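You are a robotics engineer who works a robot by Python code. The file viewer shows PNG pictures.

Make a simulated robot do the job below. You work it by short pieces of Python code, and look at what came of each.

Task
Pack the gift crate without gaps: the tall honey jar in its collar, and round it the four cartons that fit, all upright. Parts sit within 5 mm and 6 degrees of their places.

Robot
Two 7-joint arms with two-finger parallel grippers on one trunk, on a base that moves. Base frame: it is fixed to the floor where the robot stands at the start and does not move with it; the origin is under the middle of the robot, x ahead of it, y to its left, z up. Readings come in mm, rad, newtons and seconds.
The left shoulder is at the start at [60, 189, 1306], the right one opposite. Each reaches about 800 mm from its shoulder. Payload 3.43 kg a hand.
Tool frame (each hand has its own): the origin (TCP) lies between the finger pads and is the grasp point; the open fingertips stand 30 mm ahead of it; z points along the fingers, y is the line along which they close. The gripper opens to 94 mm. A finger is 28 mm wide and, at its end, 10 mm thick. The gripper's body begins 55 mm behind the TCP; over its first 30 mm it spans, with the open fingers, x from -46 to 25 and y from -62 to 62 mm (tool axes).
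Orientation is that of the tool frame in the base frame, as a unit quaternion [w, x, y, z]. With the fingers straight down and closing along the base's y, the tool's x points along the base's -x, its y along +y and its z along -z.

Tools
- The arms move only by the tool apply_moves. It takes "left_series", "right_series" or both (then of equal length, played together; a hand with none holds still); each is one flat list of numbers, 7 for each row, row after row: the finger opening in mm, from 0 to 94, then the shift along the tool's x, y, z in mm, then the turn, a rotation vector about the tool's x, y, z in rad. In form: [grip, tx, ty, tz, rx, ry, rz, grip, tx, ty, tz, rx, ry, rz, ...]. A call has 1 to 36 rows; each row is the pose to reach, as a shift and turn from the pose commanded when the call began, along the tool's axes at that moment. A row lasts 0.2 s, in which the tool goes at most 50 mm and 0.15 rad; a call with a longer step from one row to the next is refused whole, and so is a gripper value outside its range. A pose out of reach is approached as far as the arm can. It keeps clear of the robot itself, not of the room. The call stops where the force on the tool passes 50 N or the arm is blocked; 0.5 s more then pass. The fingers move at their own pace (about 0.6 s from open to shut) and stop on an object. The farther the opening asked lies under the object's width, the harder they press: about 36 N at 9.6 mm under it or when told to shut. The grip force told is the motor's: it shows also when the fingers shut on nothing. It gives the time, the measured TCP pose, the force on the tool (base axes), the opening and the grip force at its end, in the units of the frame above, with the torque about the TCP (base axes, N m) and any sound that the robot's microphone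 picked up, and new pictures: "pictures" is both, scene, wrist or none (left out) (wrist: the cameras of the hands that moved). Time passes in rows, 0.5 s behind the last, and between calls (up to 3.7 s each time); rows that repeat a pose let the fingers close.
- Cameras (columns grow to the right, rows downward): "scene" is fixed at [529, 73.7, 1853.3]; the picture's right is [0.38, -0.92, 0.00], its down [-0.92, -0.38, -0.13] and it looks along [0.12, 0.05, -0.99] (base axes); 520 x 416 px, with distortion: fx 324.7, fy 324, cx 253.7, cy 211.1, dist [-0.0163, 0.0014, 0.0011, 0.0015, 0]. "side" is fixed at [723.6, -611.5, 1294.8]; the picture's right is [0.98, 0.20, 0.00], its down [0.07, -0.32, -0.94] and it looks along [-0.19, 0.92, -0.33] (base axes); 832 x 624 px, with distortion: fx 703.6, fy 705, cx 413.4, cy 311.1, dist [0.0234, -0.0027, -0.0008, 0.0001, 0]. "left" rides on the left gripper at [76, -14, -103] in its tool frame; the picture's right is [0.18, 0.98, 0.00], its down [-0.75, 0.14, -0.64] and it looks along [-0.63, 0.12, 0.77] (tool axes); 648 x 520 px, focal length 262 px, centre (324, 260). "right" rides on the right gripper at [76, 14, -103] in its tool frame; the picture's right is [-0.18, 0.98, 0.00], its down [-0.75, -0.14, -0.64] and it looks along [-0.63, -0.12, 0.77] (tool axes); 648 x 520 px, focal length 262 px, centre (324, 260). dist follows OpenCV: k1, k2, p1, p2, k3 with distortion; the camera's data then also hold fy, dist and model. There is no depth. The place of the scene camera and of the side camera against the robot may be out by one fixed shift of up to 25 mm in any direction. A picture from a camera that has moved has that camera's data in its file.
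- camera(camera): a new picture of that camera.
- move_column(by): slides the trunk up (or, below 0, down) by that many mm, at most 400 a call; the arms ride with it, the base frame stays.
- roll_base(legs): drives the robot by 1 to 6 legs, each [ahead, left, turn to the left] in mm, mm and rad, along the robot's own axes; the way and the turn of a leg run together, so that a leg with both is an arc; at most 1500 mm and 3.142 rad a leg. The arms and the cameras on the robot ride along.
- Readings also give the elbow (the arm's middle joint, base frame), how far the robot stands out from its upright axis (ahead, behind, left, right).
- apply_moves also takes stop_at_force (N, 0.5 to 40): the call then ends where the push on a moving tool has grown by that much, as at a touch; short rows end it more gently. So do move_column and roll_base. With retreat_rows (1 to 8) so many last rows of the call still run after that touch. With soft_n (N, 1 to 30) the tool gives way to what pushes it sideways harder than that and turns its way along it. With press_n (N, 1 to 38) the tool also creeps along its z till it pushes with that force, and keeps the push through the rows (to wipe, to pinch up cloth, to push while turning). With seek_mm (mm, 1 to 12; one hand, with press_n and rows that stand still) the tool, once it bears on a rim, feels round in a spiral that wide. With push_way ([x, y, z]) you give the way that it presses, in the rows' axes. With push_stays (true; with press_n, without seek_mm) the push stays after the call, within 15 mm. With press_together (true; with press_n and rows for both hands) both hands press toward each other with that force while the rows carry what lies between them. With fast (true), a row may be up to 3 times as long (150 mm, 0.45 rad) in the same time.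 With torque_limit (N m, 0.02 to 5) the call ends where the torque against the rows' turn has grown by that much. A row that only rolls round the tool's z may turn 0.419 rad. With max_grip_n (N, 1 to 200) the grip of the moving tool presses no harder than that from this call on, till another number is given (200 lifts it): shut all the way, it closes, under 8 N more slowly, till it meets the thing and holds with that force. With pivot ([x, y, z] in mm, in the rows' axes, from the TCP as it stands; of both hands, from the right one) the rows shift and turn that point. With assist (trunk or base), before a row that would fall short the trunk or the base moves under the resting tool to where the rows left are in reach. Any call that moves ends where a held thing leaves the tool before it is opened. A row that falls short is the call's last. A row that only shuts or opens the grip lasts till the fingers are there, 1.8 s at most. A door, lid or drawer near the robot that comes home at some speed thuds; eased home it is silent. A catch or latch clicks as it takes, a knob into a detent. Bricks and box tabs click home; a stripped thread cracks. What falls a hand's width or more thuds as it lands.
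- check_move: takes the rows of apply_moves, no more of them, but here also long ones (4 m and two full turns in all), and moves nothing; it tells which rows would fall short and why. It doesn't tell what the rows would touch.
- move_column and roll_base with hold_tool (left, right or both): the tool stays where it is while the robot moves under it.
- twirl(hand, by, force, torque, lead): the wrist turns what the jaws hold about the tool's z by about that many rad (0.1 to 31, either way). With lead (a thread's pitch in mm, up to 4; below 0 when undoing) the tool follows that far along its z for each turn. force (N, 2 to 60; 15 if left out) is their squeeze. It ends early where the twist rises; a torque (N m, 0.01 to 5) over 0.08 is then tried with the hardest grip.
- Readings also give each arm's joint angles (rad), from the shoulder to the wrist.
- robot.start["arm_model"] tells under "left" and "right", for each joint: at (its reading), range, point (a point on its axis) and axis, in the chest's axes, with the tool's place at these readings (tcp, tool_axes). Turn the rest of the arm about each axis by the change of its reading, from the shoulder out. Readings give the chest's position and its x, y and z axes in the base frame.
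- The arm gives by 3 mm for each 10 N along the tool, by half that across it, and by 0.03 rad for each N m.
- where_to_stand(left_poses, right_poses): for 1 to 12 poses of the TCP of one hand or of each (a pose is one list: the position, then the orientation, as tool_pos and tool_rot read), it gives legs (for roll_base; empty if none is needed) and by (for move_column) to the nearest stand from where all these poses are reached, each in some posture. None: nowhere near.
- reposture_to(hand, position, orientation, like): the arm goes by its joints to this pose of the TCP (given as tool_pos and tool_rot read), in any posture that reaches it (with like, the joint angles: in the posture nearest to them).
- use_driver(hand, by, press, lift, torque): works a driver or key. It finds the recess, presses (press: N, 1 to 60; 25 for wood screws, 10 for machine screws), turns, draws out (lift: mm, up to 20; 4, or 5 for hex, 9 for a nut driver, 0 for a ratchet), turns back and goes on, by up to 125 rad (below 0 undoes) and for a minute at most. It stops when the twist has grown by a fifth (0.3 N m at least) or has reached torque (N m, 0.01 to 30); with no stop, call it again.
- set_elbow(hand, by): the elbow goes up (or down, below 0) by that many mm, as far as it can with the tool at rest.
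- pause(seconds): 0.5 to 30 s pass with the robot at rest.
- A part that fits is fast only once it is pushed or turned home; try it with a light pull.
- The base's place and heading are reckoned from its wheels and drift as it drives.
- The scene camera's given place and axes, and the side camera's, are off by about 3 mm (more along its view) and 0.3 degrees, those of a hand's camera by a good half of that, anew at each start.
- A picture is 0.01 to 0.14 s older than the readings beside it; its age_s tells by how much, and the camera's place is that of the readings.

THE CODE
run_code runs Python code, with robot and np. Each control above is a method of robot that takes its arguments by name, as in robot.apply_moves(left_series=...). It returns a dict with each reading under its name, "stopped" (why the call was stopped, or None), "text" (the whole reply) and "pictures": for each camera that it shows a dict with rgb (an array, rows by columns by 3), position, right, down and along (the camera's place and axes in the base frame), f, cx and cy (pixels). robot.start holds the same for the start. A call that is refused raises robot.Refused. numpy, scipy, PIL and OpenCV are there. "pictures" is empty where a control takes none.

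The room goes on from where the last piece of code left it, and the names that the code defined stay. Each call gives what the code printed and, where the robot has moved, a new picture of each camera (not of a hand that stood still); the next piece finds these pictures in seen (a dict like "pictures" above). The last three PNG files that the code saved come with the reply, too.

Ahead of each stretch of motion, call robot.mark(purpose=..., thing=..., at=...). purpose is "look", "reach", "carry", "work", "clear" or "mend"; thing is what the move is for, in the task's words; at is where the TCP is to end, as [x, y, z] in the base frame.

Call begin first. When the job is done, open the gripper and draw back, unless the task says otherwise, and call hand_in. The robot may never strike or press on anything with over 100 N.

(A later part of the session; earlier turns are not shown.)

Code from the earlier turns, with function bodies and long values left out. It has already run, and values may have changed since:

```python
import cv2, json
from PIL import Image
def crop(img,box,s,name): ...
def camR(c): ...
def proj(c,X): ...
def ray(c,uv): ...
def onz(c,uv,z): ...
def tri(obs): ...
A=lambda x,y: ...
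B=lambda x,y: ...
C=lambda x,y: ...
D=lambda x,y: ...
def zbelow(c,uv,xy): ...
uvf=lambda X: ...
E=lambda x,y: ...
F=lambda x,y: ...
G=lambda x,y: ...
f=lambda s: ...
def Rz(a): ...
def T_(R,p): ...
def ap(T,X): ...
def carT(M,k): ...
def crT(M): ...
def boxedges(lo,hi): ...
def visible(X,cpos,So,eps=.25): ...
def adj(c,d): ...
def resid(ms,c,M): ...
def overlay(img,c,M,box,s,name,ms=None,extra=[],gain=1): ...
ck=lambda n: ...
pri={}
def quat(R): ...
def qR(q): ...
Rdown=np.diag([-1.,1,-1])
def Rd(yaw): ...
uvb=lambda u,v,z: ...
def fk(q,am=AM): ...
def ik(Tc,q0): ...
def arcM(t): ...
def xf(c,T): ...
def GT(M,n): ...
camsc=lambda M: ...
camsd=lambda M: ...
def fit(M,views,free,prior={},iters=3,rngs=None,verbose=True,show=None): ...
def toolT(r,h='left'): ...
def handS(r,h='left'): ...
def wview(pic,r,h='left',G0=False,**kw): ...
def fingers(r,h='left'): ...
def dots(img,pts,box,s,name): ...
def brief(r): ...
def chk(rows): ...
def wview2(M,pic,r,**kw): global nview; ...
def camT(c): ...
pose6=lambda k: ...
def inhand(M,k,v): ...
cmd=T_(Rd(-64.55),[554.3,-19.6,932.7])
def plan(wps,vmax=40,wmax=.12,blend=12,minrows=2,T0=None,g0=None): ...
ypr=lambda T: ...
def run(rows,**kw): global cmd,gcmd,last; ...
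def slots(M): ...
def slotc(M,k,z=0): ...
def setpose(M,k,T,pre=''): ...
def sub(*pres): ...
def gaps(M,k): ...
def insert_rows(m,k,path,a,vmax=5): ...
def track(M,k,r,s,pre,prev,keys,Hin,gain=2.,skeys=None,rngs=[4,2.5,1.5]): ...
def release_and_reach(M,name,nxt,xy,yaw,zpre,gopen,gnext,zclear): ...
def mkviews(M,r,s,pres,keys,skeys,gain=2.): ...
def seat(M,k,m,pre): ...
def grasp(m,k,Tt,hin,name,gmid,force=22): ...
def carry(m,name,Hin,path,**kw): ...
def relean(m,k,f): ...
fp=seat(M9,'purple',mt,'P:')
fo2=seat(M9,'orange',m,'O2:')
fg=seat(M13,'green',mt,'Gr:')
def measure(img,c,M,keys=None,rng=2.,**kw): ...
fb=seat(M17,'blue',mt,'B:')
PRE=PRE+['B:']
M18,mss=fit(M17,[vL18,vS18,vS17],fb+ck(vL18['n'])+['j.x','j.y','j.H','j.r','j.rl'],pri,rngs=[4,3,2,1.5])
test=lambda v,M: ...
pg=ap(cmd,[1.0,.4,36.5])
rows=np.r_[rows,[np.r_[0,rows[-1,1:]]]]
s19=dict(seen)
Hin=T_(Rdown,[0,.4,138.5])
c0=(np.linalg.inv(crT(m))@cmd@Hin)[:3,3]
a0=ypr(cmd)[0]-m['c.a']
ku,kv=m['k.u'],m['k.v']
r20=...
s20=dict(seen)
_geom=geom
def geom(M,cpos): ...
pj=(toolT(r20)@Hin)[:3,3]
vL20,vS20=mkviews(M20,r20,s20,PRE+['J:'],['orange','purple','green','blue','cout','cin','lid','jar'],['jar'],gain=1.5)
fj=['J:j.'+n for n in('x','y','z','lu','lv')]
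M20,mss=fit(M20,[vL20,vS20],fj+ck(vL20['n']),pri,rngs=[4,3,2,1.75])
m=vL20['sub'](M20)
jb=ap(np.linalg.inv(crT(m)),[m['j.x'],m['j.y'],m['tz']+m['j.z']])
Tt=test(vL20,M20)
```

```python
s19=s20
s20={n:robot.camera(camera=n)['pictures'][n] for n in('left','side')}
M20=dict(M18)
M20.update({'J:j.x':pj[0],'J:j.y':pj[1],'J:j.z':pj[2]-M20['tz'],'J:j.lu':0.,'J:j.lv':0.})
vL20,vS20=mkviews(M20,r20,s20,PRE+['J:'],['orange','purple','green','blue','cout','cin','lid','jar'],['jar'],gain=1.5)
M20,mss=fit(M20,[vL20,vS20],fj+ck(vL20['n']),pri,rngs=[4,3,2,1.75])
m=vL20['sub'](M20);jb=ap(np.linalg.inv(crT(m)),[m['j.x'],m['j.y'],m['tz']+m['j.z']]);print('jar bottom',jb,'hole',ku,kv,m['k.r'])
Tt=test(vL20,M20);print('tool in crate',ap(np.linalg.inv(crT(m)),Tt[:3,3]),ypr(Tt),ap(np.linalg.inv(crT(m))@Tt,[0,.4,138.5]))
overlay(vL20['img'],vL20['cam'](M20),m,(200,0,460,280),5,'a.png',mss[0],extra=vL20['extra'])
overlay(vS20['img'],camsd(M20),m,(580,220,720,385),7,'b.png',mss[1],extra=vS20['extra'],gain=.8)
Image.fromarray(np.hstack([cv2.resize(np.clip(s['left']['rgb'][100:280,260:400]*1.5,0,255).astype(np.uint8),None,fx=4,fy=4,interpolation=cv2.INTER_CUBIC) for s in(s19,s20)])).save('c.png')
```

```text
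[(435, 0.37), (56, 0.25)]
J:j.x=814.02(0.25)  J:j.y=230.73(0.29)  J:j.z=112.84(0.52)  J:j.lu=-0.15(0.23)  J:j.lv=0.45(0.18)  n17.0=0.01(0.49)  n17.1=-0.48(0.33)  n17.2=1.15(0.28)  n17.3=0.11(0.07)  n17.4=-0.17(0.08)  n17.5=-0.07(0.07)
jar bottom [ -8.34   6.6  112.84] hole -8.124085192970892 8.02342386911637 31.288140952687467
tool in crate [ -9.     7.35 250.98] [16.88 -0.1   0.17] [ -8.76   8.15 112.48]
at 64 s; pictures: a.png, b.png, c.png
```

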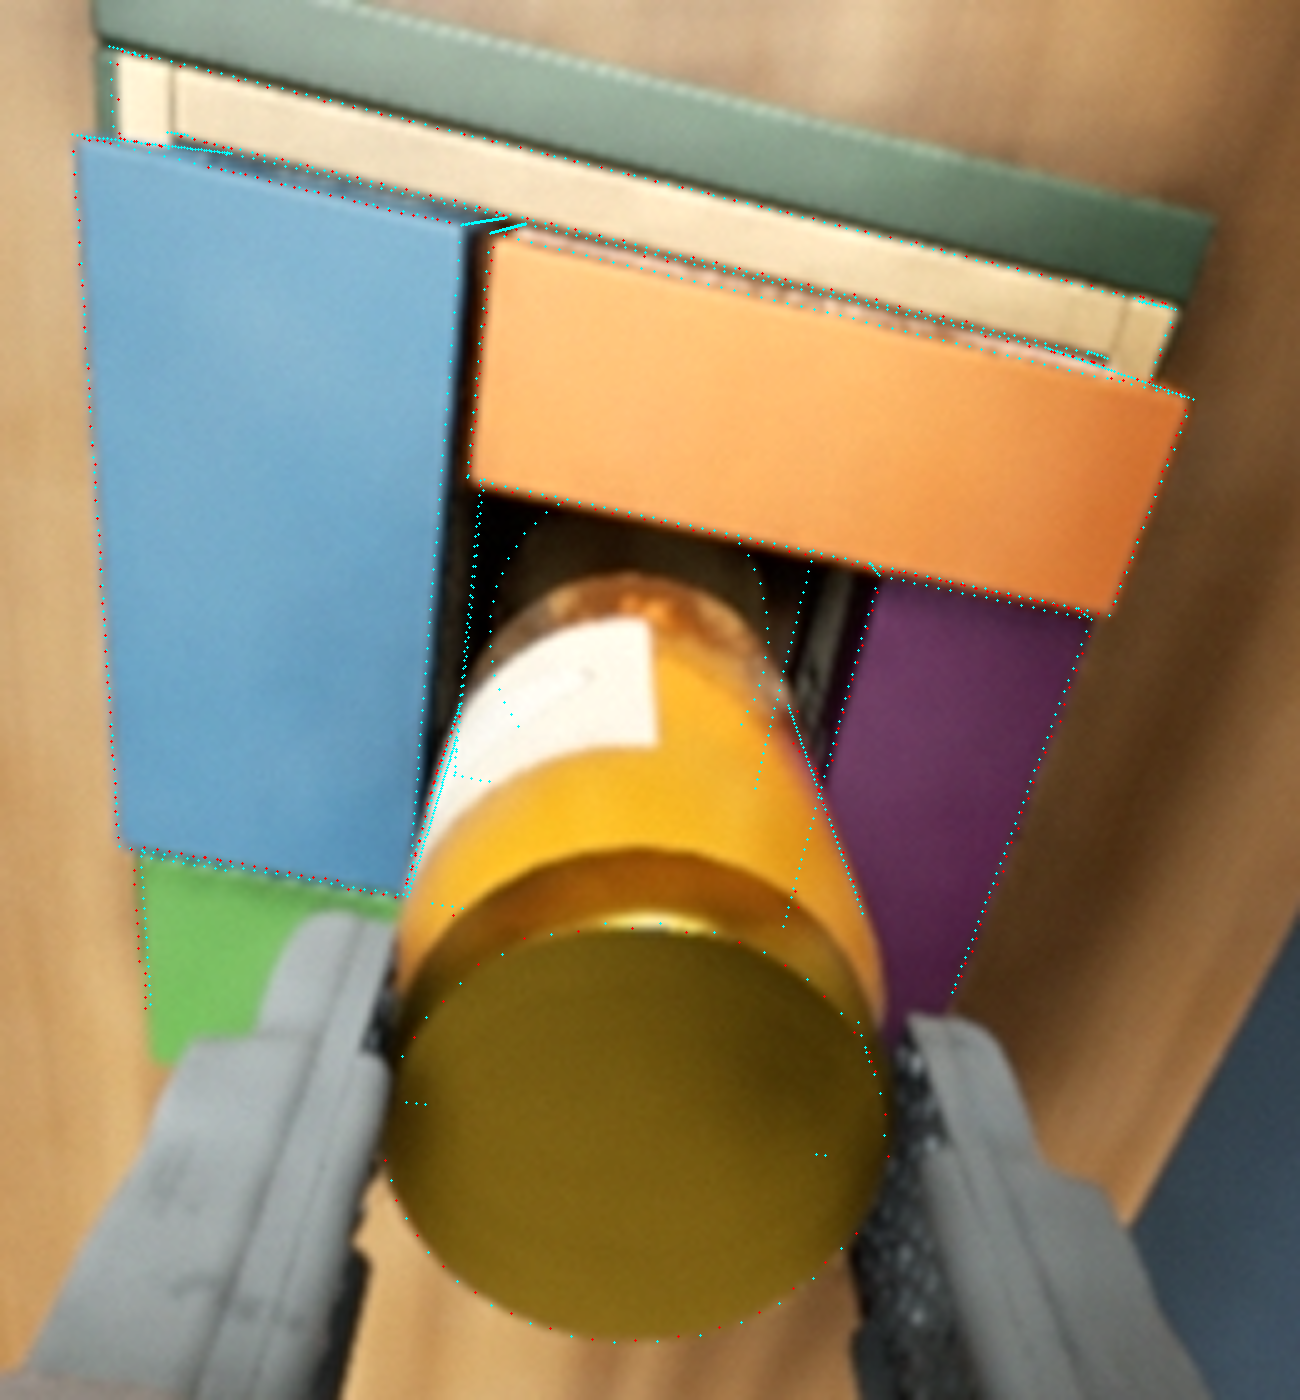

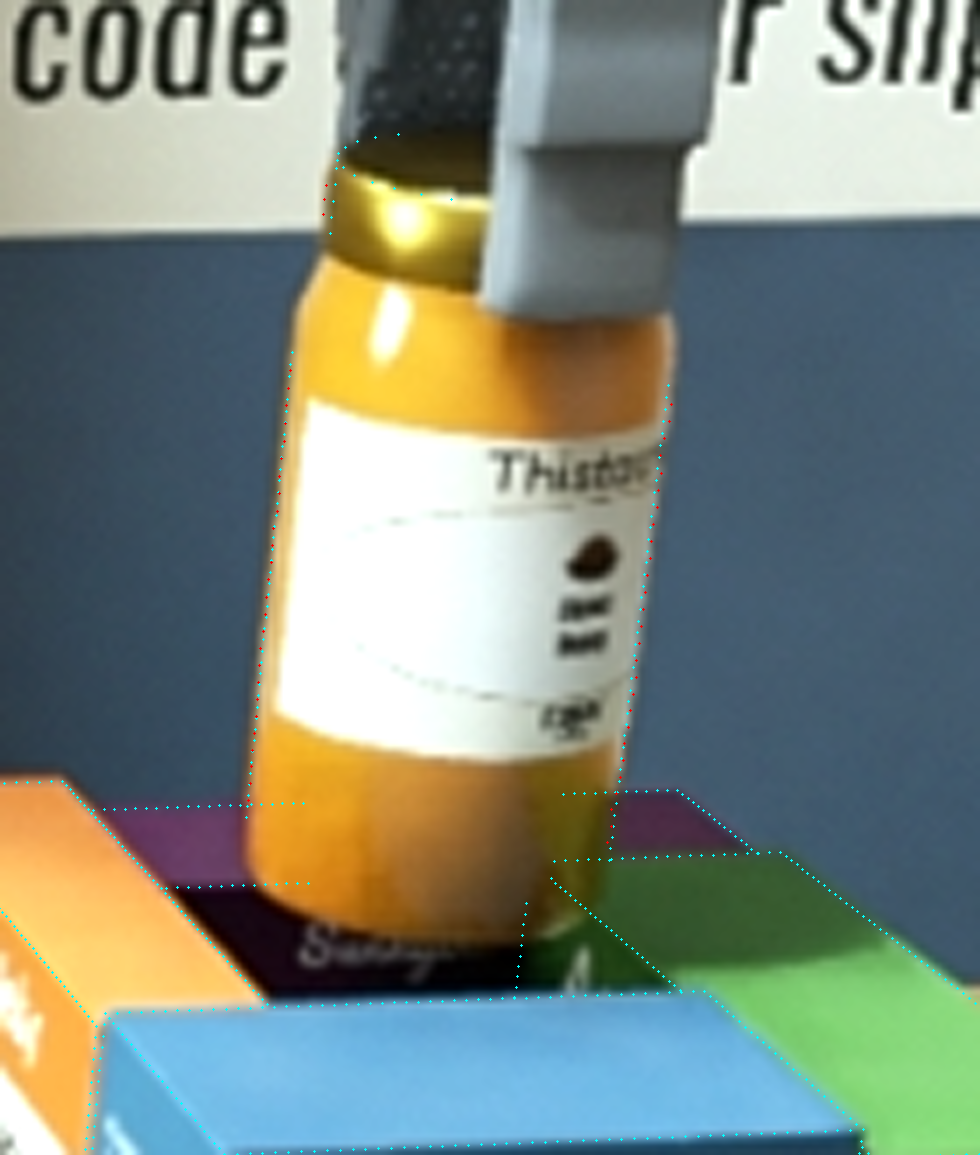

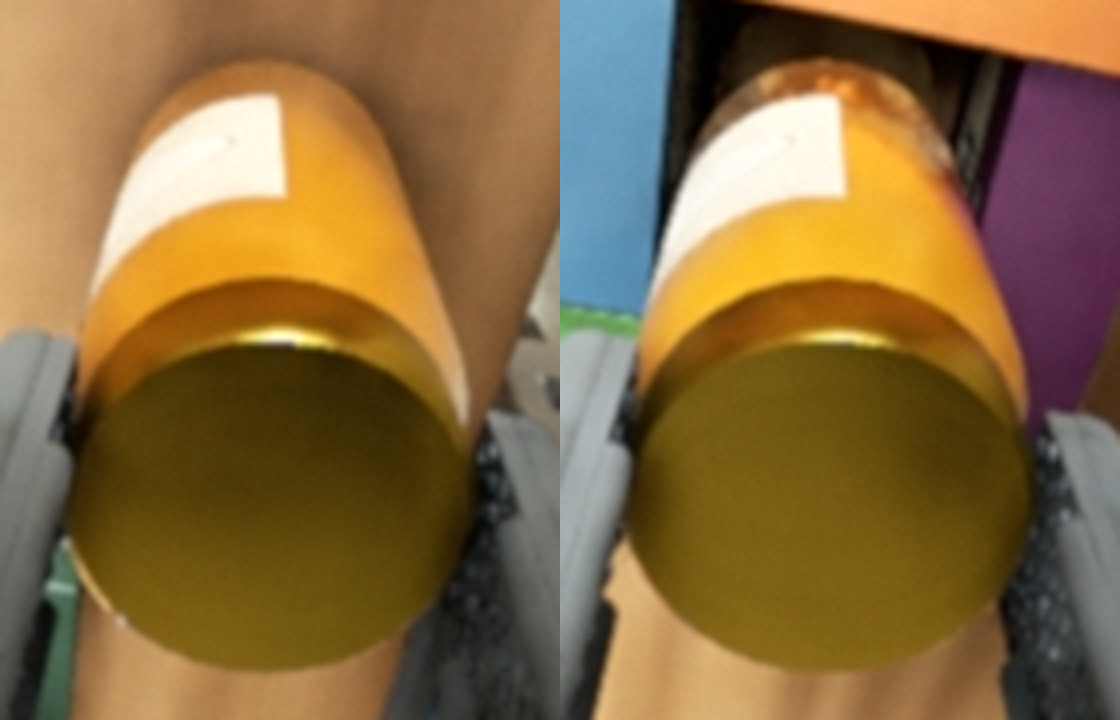

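```python
d=crT(m)[:3,:3]@[.3,.9,0];p0=cmd[:3,3].copy();pe=p0+d+[0,0,-108]
rows=plan([(p0+d+[0,0,-20],cmd[:3,:3],0),(pe,cmd[:3,:3],0)],vmax=5,blend=2)
robot.mark(purpose='carry',thing='honey jar',at=[float(x) for x in pe])
r21=run(rows,stop_at_force=7)
```

```text
t 69.4 stop None pos [813.9, 233.1, 998.8] ypr [16.91 -0.28  0.31] F [0.1, -0.2, 2.3] M [0.17, 0.04, 0.03] open 54.3 36.3 
 q [1.4, 0.857, 0.412, 1.356, -0.01, 0.51, -0.002] chest [191.8, 65.7, 1303.6] []
 cmd [813.96 232.71 995.14] [16.93  0.    0.  ]
at 69 s; pictures: scene, left, side
```

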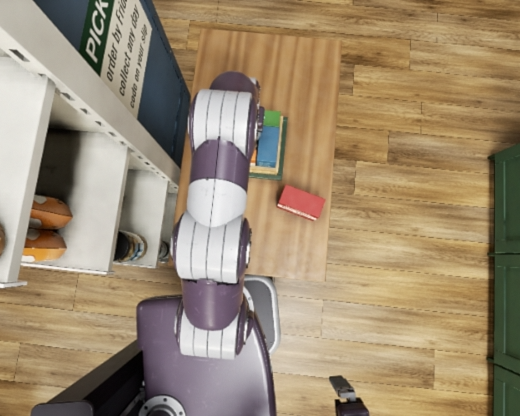

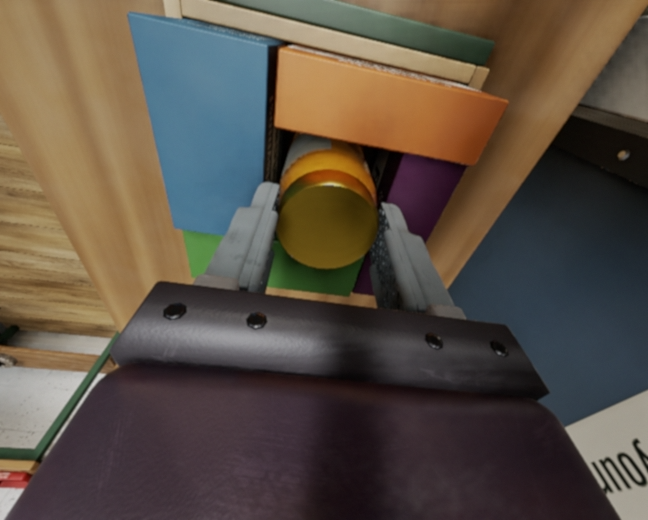

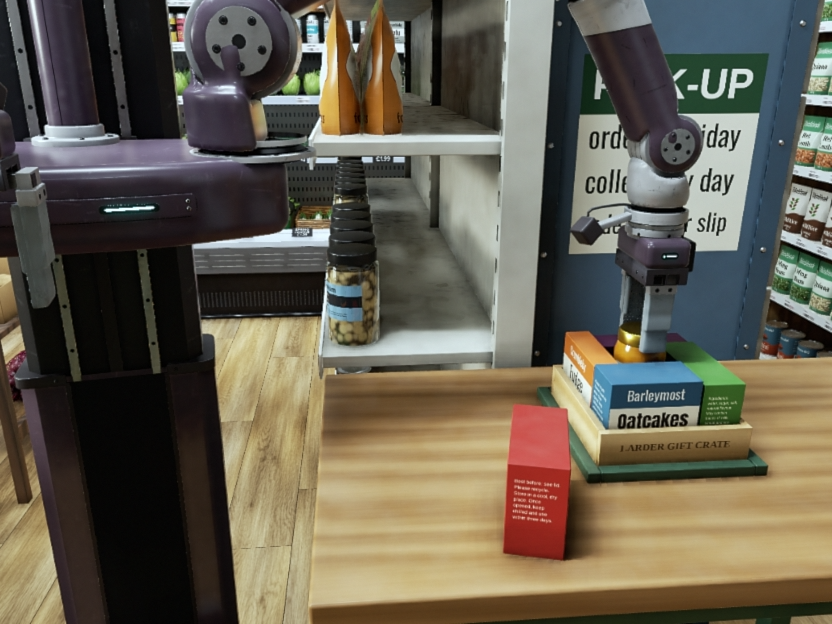

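```python
p0=cmd[:3,3].copy();R0=cmd[:3,:3].copy();pe=np.array([700.,0.,1140.])
rows=np.r_[[[82,0,0,0,0,0,0]],plan([(p0+[0,0,75],R0,90),(pe,Rd(-10),94)],g0=82,vmax=38)]
if 'every row' in chk(rows):
    robot.mark(purpose='clear',thing='honey jar',at=[float(x) for x in pe]);r22=run(rows)
```

```text
12 every row is in reach
t 73.3 stop None pos [699.4, 0.5, 1140.8] ypr [-10.1   -0.23   0.02] F [-0.2, 0.0, 0.3] M [-0.02, 0.03, 0.03] open 92.6 0.1 
 q [0.791, 0.201, 0.478, 1.929, -0.005, 0.531, 0.133] chest [192.3, 65.5, 1305.3] []
 cmd [ 700.    0. 1140.] [-10.   0.   0.]
at 73 s; pictures: scene, left, side
```

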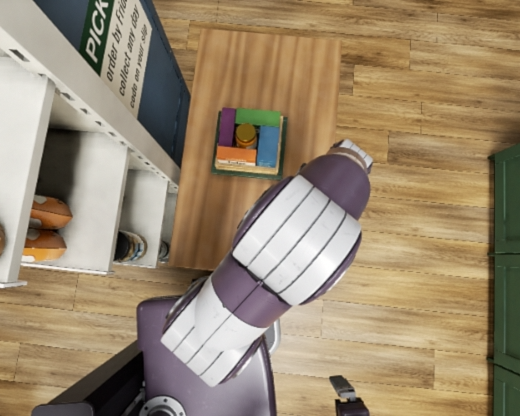

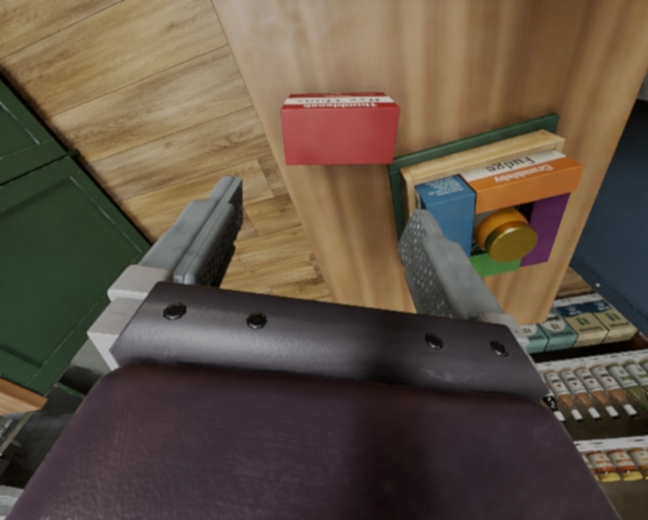

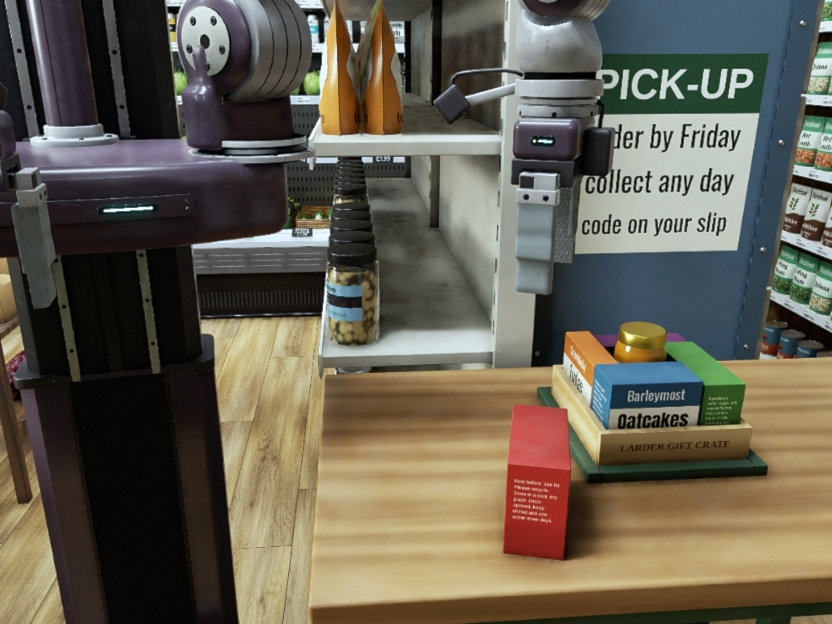

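```python
s22=dict(seen);Mf=dict(M20);pj=ap(crT(Mf),[ku,kv,7.7]);Mf.update({'J:j.x':pj[0],'J:j.y':pj[1],'J:j.z':7.7,'J:j.lu':0.,'J:j.lv':0.});Mf['j.rl']=26.3;Mf['j.H']=125.3
ks=['orange','purple','green','blue','lid','jar','red','cout']
vL22,vS22=mkviews(Mf,r22,s22,PRE+['J:'],ks,ks,gain=1.5)
vC22=dict(img=s22['scene']['rgb'],cam=camsc,keys=ks[:5],sub=vL22['sub'])
Mf,mss=fit(Mf,[vL22,vS22,vC22],fo2+fp+fg+fb+fj[:3]+ck(vL22['n'])+['red.x','red.y','red.a'],pri,rngs=[3,2,1.5],show=['red'])
m=vL22['sub'](Mf)
for k in ks[:4]: gaps(m,k)
print('jar',ap(np.linalg.inv(crT(m)),[m['j.x'],m['j.y'],m['tz']+m['j.z']]),ku,kv,'red before',M20['red.x'],M20['red.y'],M20['red.a'])
crop(s22['scene']['rgb'],(200,95,300,190),9,'a.png');overlay(s22['side']['rgb'],camsd(Mf),m,(525,305,780,490),5,'b.png')
```

```text
[(490, 0.3), (671, 0.26), (162, 0.24)]
red.x=702.64(0.10)  red.y=14.45(0.16)  red.a=-88.24(0.09)
orange bottom u- [1.57 1.98] u+ [0.58 0.17] v- [1.91 2.03] v+ [-0.05 -0.16] z 7.6
orange top u- [1.57 1.98] u+ [0.58 0.17] v- [1.91 2.03] v+ [-0.05 -0.16] z 102.1
  centre [-60.32  30.05   7.63] slot [-61.02  29.01] yaw 0.21 lean uv deg [0. 0.]
purple bottom u- [1.52 1.71] u+ [2.02 1.84] v- [2.49 3.05] v+ [ 0.26 -0.3 ] z 7.6
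purple top u- [1.52 1.71] u+ [2.02 1.84] v- [2.49 3.05] v+ [ 0.26 -0.3 ] z 96.2
  centre [16.71 66.31  7.61] slot [16.87 64.91] yaw 0.27 lean uv deg [0. 0.]
green bottom u- [1.88 2.89] u+ [ 0.88 -0.14] v- [3.44 3.82] v+ [ 0.11 -0.27] z 7.5
green top u- [1.88 2.89] u+ [ 0.88 -0.14] v- [3.44 3.82] v+ [ 0.11 -0.27] z 100.1
  centre [ 53.9  -19.13   7.48] slot [ 52.89 -20.99] yaw 0.46 lean uv deg [0. 0.]
blue bottom u- [0.87 1.72] u+ [1.93 1.08] v- [0.18 1.78] v+ [3.05 1.45] z 7.8
blue top u- [0.87 1.72] u+ [1.93 1.08] v- [0.18 1.78] v+ [3.05 1.45] z 106.3
  centre [-25.1  -57.52   7.82] slot [-24.99 -56.89] yaw 0.89 lean uv deg [0. 0.]
jar [-7.3   7.47  8.68] -8.124085192970892 8.02342386911637 red before 703.127698859902 14.45966899552367 -88.74546792400433
at 73 s; pictures: a.png, b.png
```

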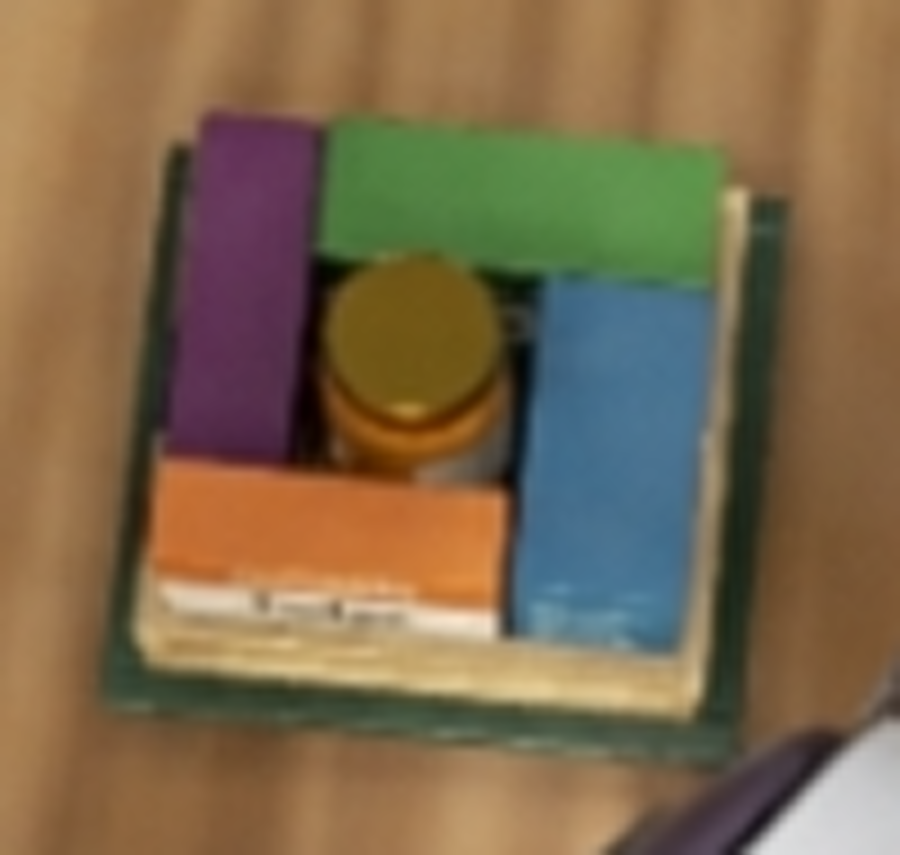

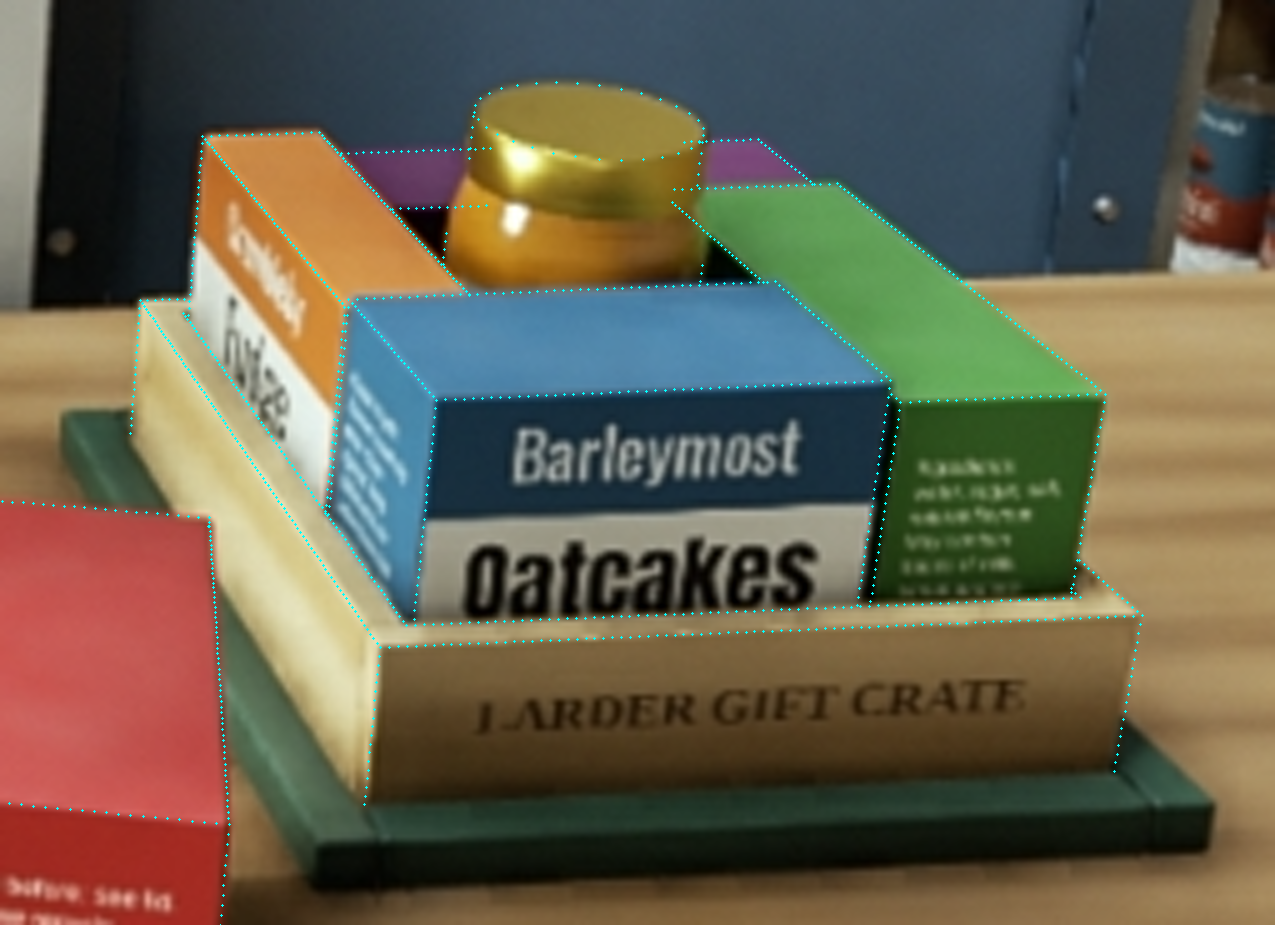

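Request:
hand_in()

```text
Handed in.
```

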